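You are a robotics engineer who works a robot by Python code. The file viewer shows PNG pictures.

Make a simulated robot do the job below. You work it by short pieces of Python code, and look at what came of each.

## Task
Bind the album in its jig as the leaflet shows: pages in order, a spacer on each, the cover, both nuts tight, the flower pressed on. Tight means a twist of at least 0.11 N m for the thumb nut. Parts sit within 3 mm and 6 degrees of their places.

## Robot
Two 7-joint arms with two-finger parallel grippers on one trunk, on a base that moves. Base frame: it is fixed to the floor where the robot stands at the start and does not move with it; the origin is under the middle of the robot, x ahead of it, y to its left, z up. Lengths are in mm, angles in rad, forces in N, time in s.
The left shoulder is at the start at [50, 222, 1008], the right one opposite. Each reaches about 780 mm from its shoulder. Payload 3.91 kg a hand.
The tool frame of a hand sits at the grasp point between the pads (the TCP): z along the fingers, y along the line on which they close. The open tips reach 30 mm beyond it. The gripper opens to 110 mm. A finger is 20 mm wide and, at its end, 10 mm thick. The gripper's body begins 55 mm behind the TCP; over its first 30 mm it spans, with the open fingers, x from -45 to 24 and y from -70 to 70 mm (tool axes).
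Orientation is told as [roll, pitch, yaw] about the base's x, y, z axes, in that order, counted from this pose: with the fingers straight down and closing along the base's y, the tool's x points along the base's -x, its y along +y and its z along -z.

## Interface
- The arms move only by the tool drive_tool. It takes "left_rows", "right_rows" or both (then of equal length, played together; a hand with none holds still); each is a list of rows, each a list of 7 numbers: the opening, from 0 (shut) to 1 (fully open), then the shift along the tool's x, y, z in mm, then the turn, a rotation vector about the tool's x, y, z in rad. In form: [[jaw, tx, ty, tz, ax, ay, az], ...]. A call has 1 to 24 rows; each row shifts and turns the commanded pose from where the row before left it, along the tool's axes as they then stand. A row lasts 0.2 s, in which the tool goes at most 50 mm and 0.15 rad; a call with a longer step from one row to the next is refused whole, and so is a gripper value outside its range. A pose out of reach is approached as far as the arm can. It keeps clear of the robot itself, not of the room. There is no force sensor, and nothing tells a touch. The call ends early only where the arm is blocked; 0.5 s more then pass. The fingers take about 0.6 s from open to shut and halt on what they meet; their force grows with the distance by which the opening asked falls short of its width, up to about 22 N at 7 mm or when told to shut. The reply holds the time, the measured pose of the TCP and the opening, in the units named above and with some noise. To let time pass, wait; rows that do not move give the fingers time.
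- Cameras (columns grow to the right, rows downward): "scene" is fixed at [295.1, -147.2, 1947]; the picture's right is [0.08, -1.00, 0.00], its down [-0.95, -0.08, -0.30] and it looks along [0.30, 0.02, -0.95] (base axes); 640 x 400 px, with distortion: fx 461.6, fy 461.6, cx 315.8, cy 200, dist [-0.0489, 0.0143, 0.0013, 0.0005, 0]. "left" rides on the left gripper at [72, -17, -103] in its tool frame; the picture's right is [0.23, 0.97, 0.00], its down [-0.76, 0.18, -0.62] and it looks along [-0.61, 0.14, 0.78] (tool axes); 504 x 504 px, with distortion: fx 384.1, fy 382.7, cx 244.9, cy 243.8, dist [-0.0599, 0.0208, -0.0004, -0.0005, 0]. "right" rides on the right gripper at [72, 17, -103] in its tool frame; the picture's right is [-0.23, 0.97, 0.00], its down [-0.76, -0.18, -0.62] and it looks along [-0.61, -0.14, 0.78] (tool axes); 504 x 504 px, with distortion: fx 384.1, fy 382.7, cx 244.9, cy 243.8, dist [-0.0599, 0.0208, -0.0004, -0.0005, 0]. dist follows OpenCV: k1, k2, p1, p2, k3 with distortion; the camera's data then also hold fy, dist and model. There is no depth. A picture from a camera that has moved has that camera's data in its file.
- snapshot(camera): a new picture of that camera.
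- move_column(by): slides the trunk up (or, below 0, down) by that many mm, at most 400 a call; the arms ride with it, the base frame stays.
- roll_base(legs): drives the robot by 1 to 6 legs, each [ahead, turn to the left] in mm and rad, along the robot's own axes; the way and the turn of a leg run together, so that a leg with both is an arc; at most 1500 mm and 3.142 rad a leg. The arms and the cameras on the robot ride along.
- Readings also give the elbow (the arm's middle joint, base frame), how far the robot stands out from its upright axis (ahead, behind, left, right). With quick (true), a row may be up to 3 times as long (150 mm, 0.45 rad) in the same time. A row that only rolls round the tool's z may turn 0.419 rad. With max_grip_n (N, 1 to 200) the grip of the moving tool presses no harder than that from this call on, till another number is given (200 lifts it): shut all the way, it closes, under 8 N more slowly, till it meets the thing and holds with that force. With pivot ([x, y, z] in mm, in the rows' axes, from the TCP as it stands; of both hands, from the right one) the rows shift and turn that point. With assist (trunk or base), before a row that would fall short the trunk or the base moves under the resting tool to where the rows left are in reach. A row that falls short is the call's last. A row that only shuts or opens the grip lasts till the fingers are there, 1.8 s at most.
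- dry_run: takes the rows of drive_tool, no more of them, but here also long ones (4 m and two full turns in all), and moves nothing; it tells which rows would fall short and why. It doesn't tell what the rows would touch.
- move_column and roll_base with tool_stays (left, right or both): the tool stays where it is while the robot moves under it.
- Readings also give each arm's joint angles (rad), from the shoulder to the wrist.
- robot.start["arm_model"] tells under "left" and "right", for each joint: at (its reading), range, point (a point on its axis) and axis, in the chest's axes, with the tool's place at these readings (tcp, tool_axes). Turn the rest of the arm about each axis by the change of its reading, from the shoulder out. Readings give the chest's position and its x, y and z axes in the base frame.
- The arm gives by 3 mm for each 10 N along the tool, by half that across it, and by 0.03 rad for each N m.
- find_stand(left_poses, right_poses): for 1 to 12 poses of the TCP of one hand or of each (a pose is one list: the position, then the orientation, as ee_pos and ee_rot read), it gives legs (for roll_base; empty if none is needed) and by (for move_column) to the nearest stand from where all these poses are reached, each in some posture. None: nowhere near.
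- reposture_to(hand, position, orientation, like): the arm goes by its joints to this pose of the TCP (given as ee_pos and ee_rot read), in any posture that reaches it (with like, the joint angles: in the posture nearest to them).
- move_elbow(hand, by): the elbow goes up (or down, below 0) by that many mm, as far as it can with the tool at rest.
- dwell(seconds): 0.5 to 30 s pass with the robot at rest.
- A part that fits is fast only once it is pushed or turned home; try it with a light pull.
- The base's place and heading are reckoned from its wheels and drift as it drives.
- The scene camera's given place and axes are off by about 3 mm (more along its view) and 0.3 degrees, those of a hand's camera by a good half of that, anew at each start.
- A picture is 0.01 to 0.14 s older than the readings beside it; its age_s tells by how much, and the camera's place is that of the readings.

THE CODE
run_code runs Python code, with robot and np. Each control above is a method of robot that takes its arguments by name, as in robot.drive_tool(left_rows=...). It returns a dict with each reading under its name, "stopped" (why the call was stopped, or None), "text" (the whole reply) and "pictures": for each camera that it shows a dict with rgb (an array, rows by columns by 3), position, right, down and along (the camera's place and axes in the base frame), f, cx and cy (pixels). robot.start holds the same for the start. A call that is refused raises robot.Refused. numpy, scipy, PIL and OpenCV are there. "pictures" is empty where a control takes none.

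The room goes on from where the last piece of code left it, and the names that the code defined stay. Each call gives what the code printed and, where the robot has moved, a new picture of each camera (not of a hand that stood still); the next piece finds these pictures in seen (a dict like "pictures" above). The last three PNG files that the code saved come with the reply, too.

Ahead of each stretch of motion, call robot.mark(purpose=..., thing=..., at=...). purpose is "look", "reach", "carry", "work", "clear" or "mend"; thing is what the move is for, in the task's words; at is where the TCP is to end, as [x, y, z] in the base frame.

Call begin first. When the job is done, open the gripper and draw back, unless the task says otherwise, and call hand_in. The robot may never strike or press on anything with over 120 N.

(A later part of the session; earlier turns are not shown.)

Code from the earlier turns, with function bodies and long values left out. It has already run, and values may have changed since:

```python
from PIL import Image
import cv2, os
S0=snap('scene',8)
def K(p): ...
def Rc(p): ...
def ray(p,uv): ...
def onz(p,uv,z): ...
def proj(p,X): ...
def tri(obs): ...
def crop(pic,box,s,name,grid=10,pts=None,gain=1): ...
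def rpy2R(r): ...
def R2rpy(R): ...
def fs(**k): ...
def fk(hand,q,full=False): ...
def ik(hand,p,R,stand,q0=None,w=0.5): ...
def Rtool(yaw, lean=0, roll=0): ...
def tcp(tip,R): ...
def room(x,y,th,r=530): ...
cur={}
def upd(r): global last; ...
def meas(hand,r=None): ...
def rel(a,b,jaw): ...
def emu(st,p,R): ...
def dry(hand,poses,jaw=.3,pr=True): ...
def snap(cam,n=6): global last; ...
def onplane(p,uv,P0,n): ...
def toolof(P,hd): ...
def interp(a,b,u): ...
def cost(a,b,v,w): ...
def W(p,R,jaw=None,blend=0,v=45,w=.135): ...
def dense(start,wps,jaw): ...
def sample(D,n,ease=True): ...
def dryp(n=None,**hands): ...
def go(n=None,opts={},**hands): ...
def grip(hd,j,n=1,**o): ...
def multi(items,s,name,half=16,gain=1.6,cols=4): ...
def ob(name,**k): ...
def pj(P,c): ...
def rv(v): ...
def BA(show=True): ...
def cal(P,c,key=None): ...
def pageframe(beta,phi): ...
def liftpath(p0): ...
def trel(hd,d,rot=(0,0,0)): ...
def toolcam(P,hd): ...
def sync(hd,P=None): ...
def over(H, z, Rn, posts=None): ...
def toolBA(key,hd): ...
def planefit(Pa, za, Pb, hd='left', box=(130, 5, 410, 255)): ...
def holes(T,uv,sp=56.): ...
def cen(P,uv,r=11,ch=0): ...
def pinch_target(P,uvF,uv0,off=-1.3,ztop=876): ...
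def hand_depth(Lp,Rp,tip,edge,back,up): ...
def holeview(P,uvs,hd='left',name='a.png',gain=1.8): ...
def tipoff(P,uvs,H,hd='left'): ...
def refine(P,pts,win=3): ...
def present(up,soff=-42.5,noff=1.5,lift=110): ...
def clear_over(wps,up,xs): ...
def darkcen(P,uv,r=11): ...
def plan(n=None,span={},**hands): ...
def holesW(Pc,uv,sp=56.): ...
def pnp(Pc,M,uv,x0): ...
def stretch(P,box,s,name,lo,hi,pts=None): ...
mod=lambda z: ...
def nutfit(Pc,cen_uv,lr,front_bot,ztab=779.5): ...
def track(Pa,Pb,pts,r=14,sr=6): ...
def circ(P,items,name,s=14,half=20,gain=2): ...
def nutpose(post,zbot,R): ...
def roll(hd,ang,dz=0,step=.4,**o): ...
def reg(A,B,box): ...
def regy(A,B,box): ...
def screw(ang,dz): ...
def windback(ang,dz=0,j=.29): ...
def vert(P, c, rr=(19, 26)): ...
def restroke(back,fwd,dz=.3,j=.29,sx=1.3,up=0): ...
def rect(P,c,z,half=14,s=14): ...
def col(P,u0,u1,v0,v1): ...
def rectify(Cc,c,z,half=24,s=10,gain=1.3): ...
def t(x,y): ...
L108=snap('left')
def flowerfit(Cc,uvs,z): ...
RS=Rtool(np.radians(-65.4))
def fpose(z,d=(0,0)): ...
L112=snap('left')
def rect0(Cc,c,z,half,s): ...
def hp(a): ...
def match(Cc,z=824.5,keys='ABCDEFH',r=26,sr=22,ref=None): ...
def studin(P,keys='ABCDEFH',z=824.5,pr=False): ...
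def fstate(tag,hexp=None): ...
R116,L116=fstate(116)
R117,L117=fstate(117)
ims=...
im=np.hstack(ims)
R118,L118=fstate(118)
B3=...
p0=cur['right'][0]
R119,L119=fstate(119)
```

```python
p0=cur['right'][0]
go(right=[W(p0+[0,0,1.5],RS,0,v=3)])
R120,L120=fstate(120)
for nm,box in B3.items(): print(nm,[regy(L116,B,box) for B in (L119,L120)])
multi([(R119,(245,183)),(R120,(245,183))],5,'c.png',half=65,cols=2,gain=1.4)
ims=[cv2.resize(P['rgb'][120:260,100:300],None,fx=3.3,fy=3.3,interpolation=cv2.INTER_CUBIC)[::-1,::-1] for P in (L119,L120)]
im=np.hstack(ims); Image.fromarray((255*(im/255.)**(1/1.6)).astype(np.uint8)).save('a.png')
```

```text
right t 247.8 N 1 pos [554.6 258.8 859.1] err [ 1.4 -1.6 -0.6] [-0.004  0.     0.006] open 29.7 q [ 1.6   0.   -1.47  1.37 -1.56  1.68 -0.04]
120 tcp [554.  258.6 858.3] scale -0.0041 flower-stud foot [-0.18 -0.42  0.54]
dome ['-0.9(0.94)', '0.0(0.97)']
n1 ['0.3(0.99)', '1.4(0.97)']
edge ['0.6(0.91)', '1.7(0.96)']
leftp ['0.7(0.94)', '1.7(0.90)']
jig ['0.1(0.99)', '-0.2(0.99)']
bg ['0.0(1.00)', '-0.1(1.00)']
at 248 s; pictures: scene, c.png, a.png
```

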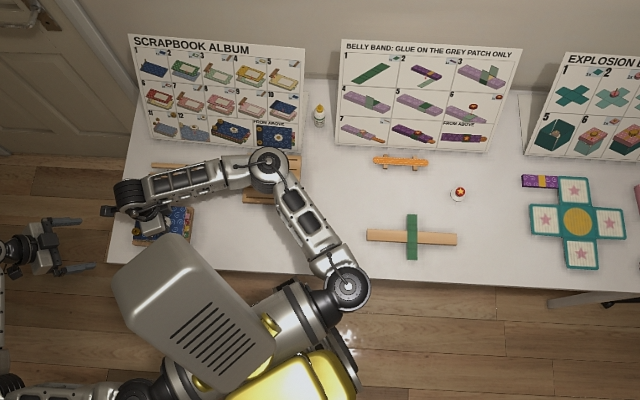

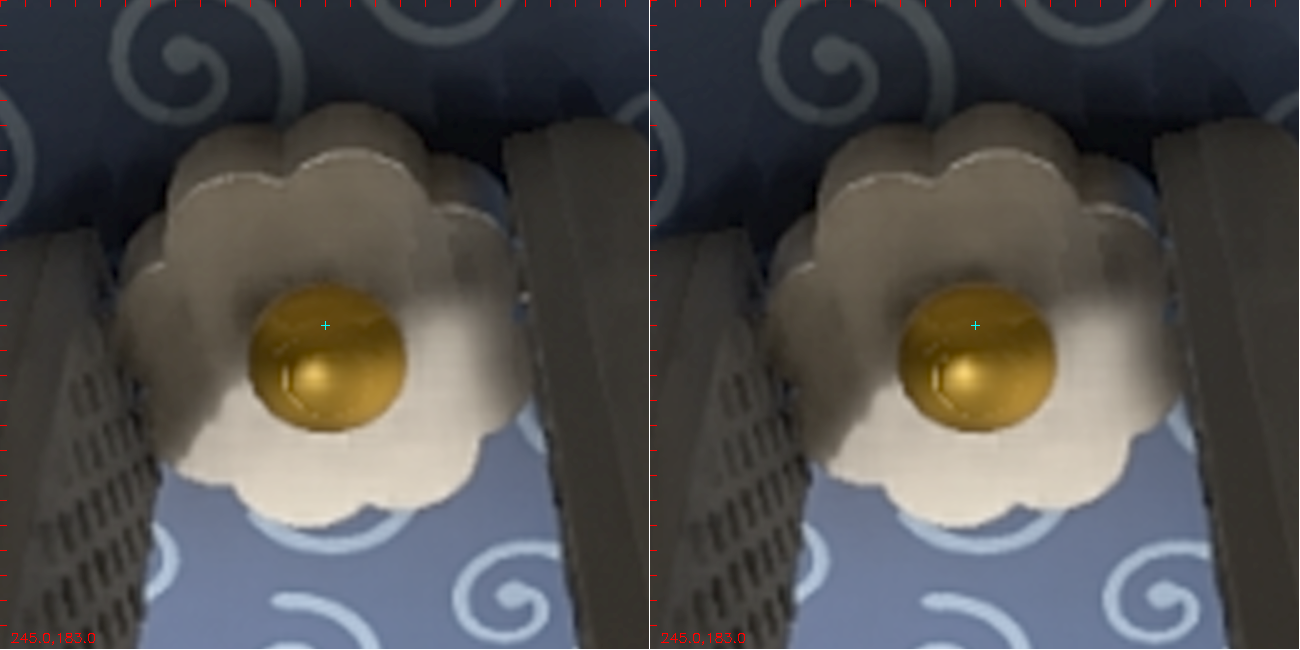

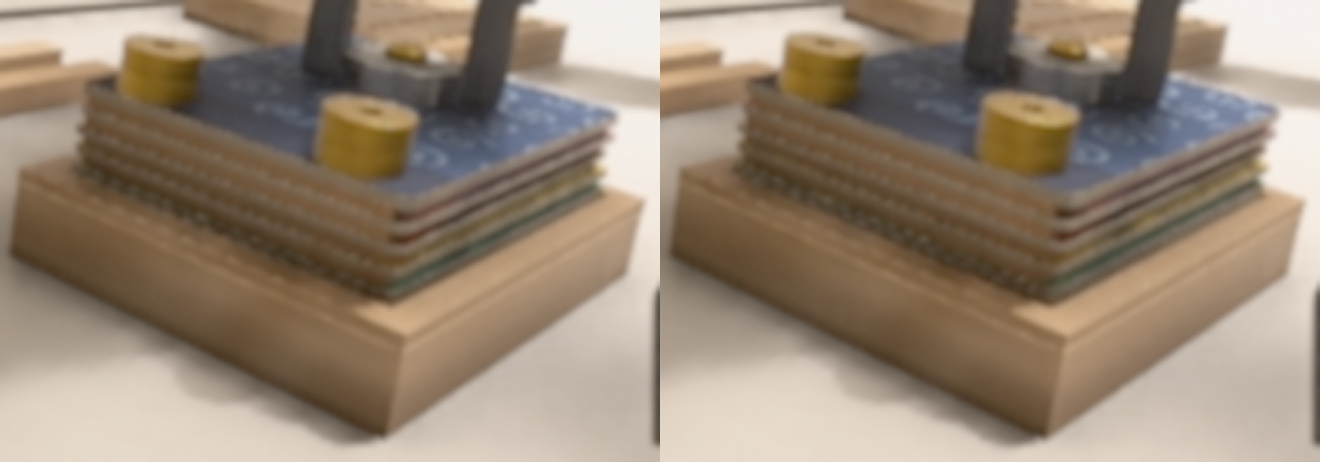

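```python
p0=cur['right'][0]
go(right=[W(p0+[0,0,-4],RS,0,v=3)])
robot.mark(purpose='clear',thing='flower',at=[590,130,950])
grip('right',.45)
p0=cur['right'][0]
path=[W([p0[0],p0[1],895],RS,.5,blend=25),W([590,130,950],Rtool(-1.3),1)]
go(right=path)
R121=snap('right');L121=snap('left');S=snap('scene')
for nm,box in B3.items(): print(nm,[regy(L108,B,box) for B in (L121,)])
ims=[cv2.resize(P['rgb'][120:260,100:300],None,fx=3.3,fy=3.3,interpolation=cv2.INTER_CUBIC)[::-1,::-1] for P in (L108,L121)]
im=np.hstack(ims); Image.fromarray((255*(im/255.)**(1/1.6)).astype(np.uint8)).save('a.png')
Image.fromarray(R121['rgb']).resize((1008,1008),Image.BICUBIC).save('b.png')
crop(S,(110,105,310,265),6,'c.png',grid=0)
```

```text
right t 248.4 N 2 pos [553.9 259.9 859.1] err [ 0.7 -0.5  3.4] [-0.006 -0.002  0.006] open 29.7 q [ 1.59 -0.   -1.47  1.36 -1.57  1.68 -0.05]
right grip 49.5 None [554.9 260.9 858. ]
right t 250.7 N 6 pos [591.1 130.8 950.2] err [1.1 0.8 0.2] [0.004 0.003 0.007] open 110.0 q [ 1.82  0.43 -1.42  1.8  -1.29  1.76  0.15]
dome ['0.7(0.27)']
n1 ['0.0(0.89)']
edge ['0.5(0.87)']
leftp ['0.6(0.96)']
jig ['0.1(0.99)']
bg ['0.3(0.93)']
at 251 s; pictures: scene, right, a.png, b.png, c.png
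```

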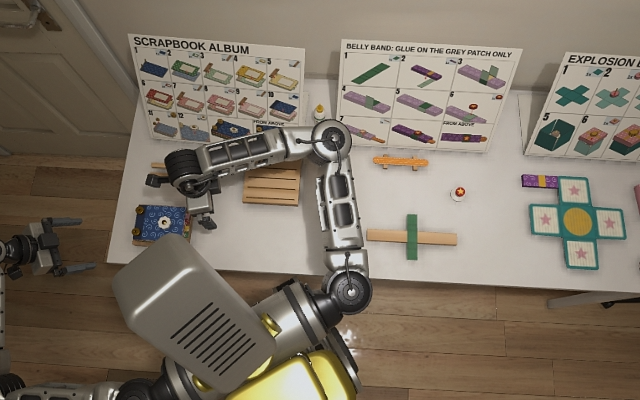

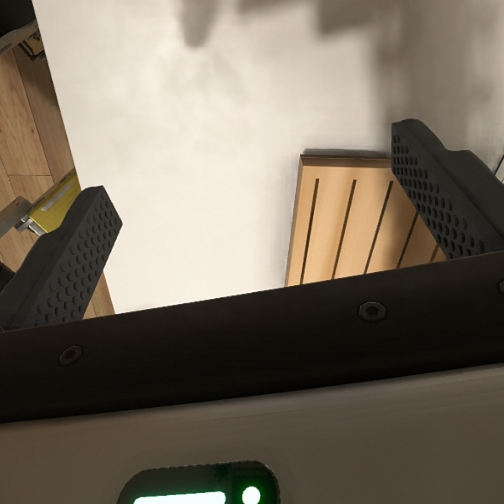

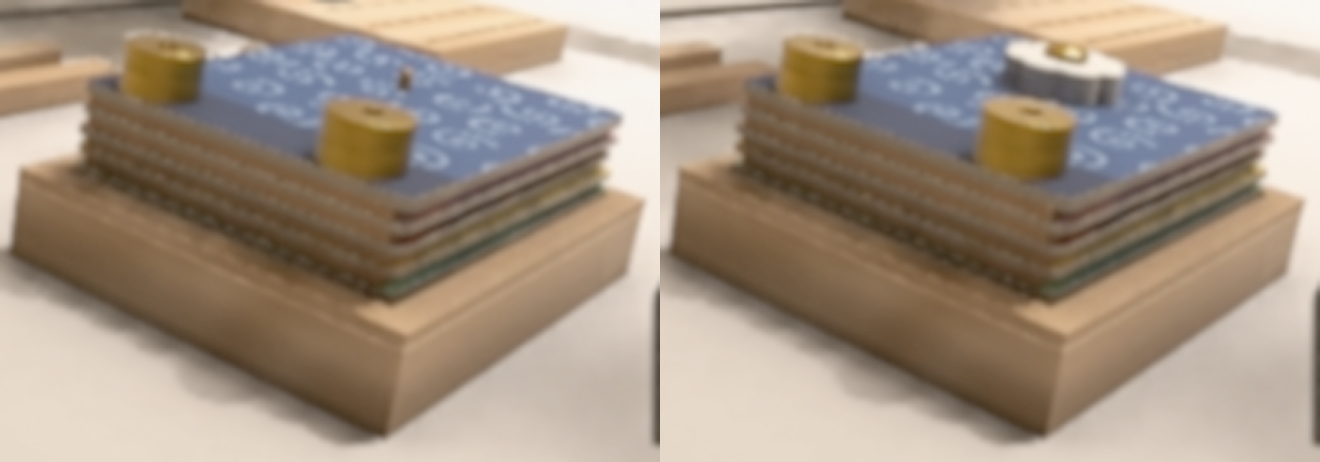

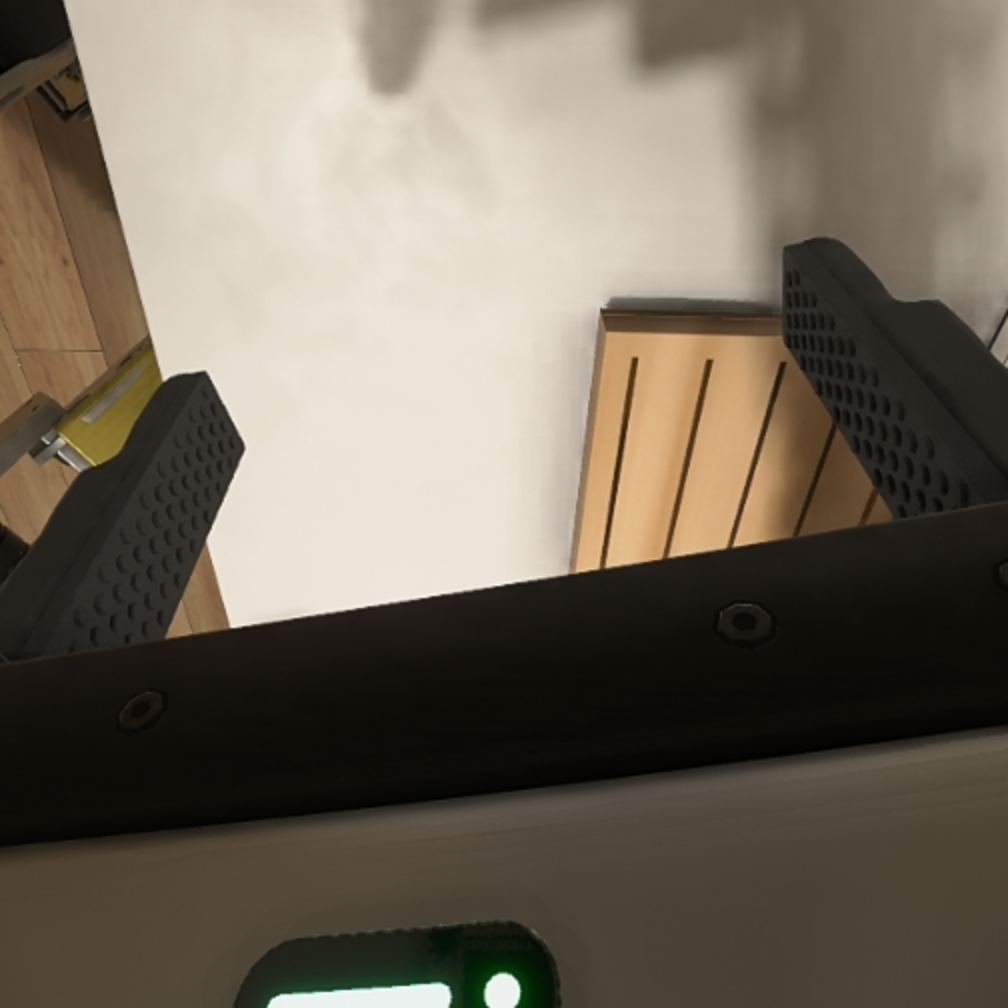

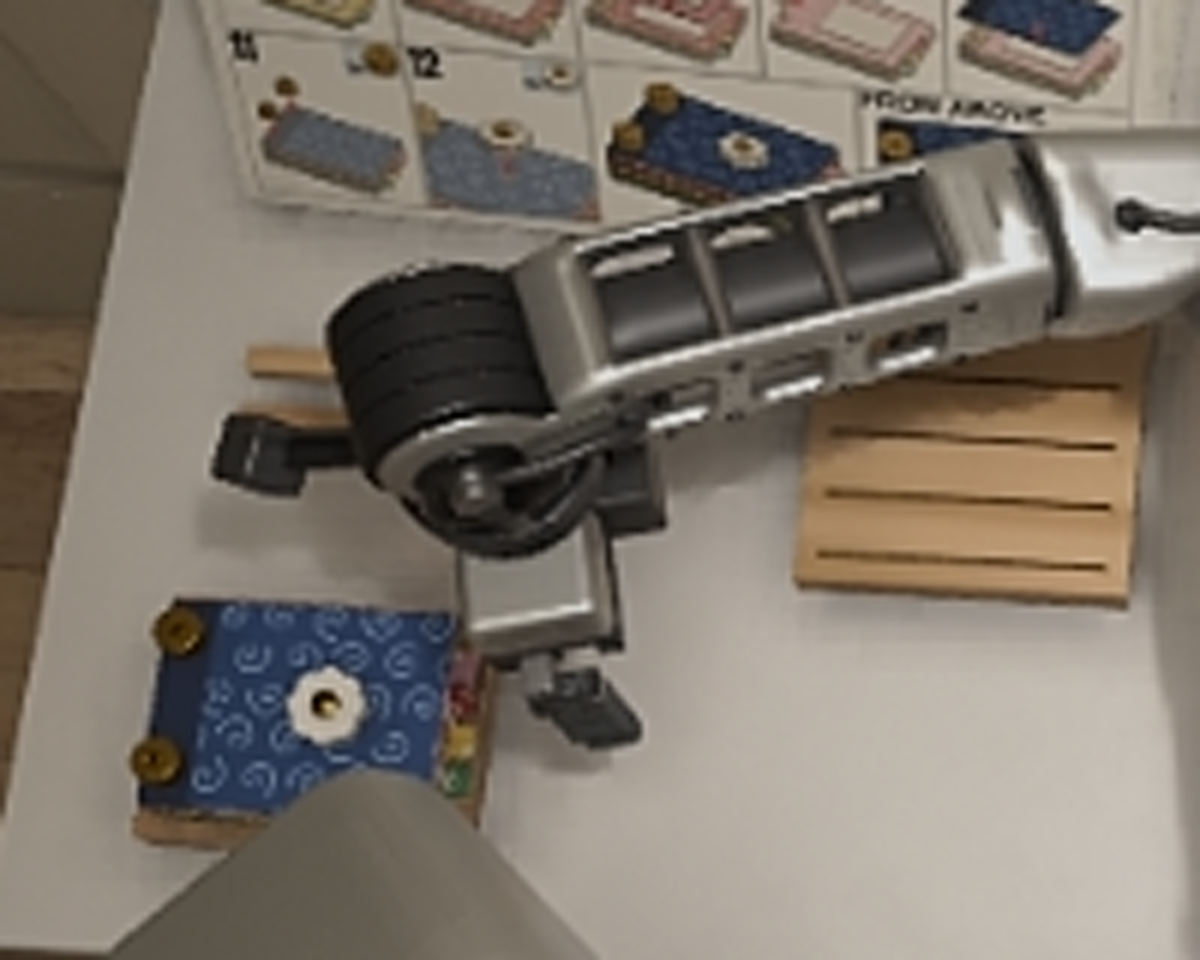

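```python
Image.fromarray(np.vstack([cv2.resize(P['rgb'][20:300,90:640],None,fx=2,fy=2,interpolation=cv2.INTER_CUBIC) for P in (S0,S)])).save('a.png')
print(last['left_opening'],last['right_opening'],last['left_ee_pos'],last['right_ee_pos'])
```

```text
110.0 110.0 [475.5, 451.0, 866.9] [591.1, 130.8, 950.2]
at 251 s; pictures: a.png
```

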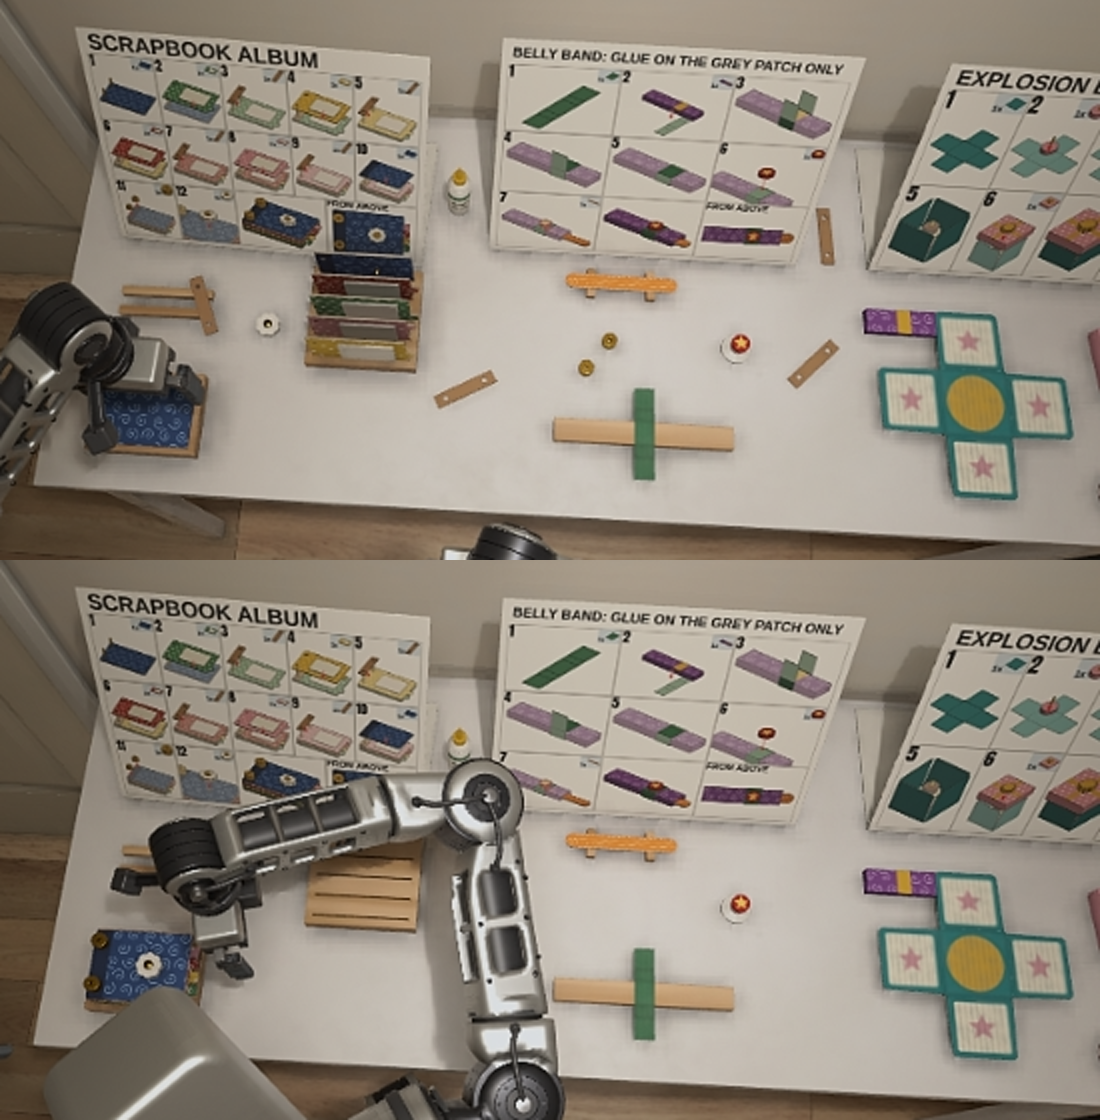

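Request:
hand_in()

```text
Handed in.
```

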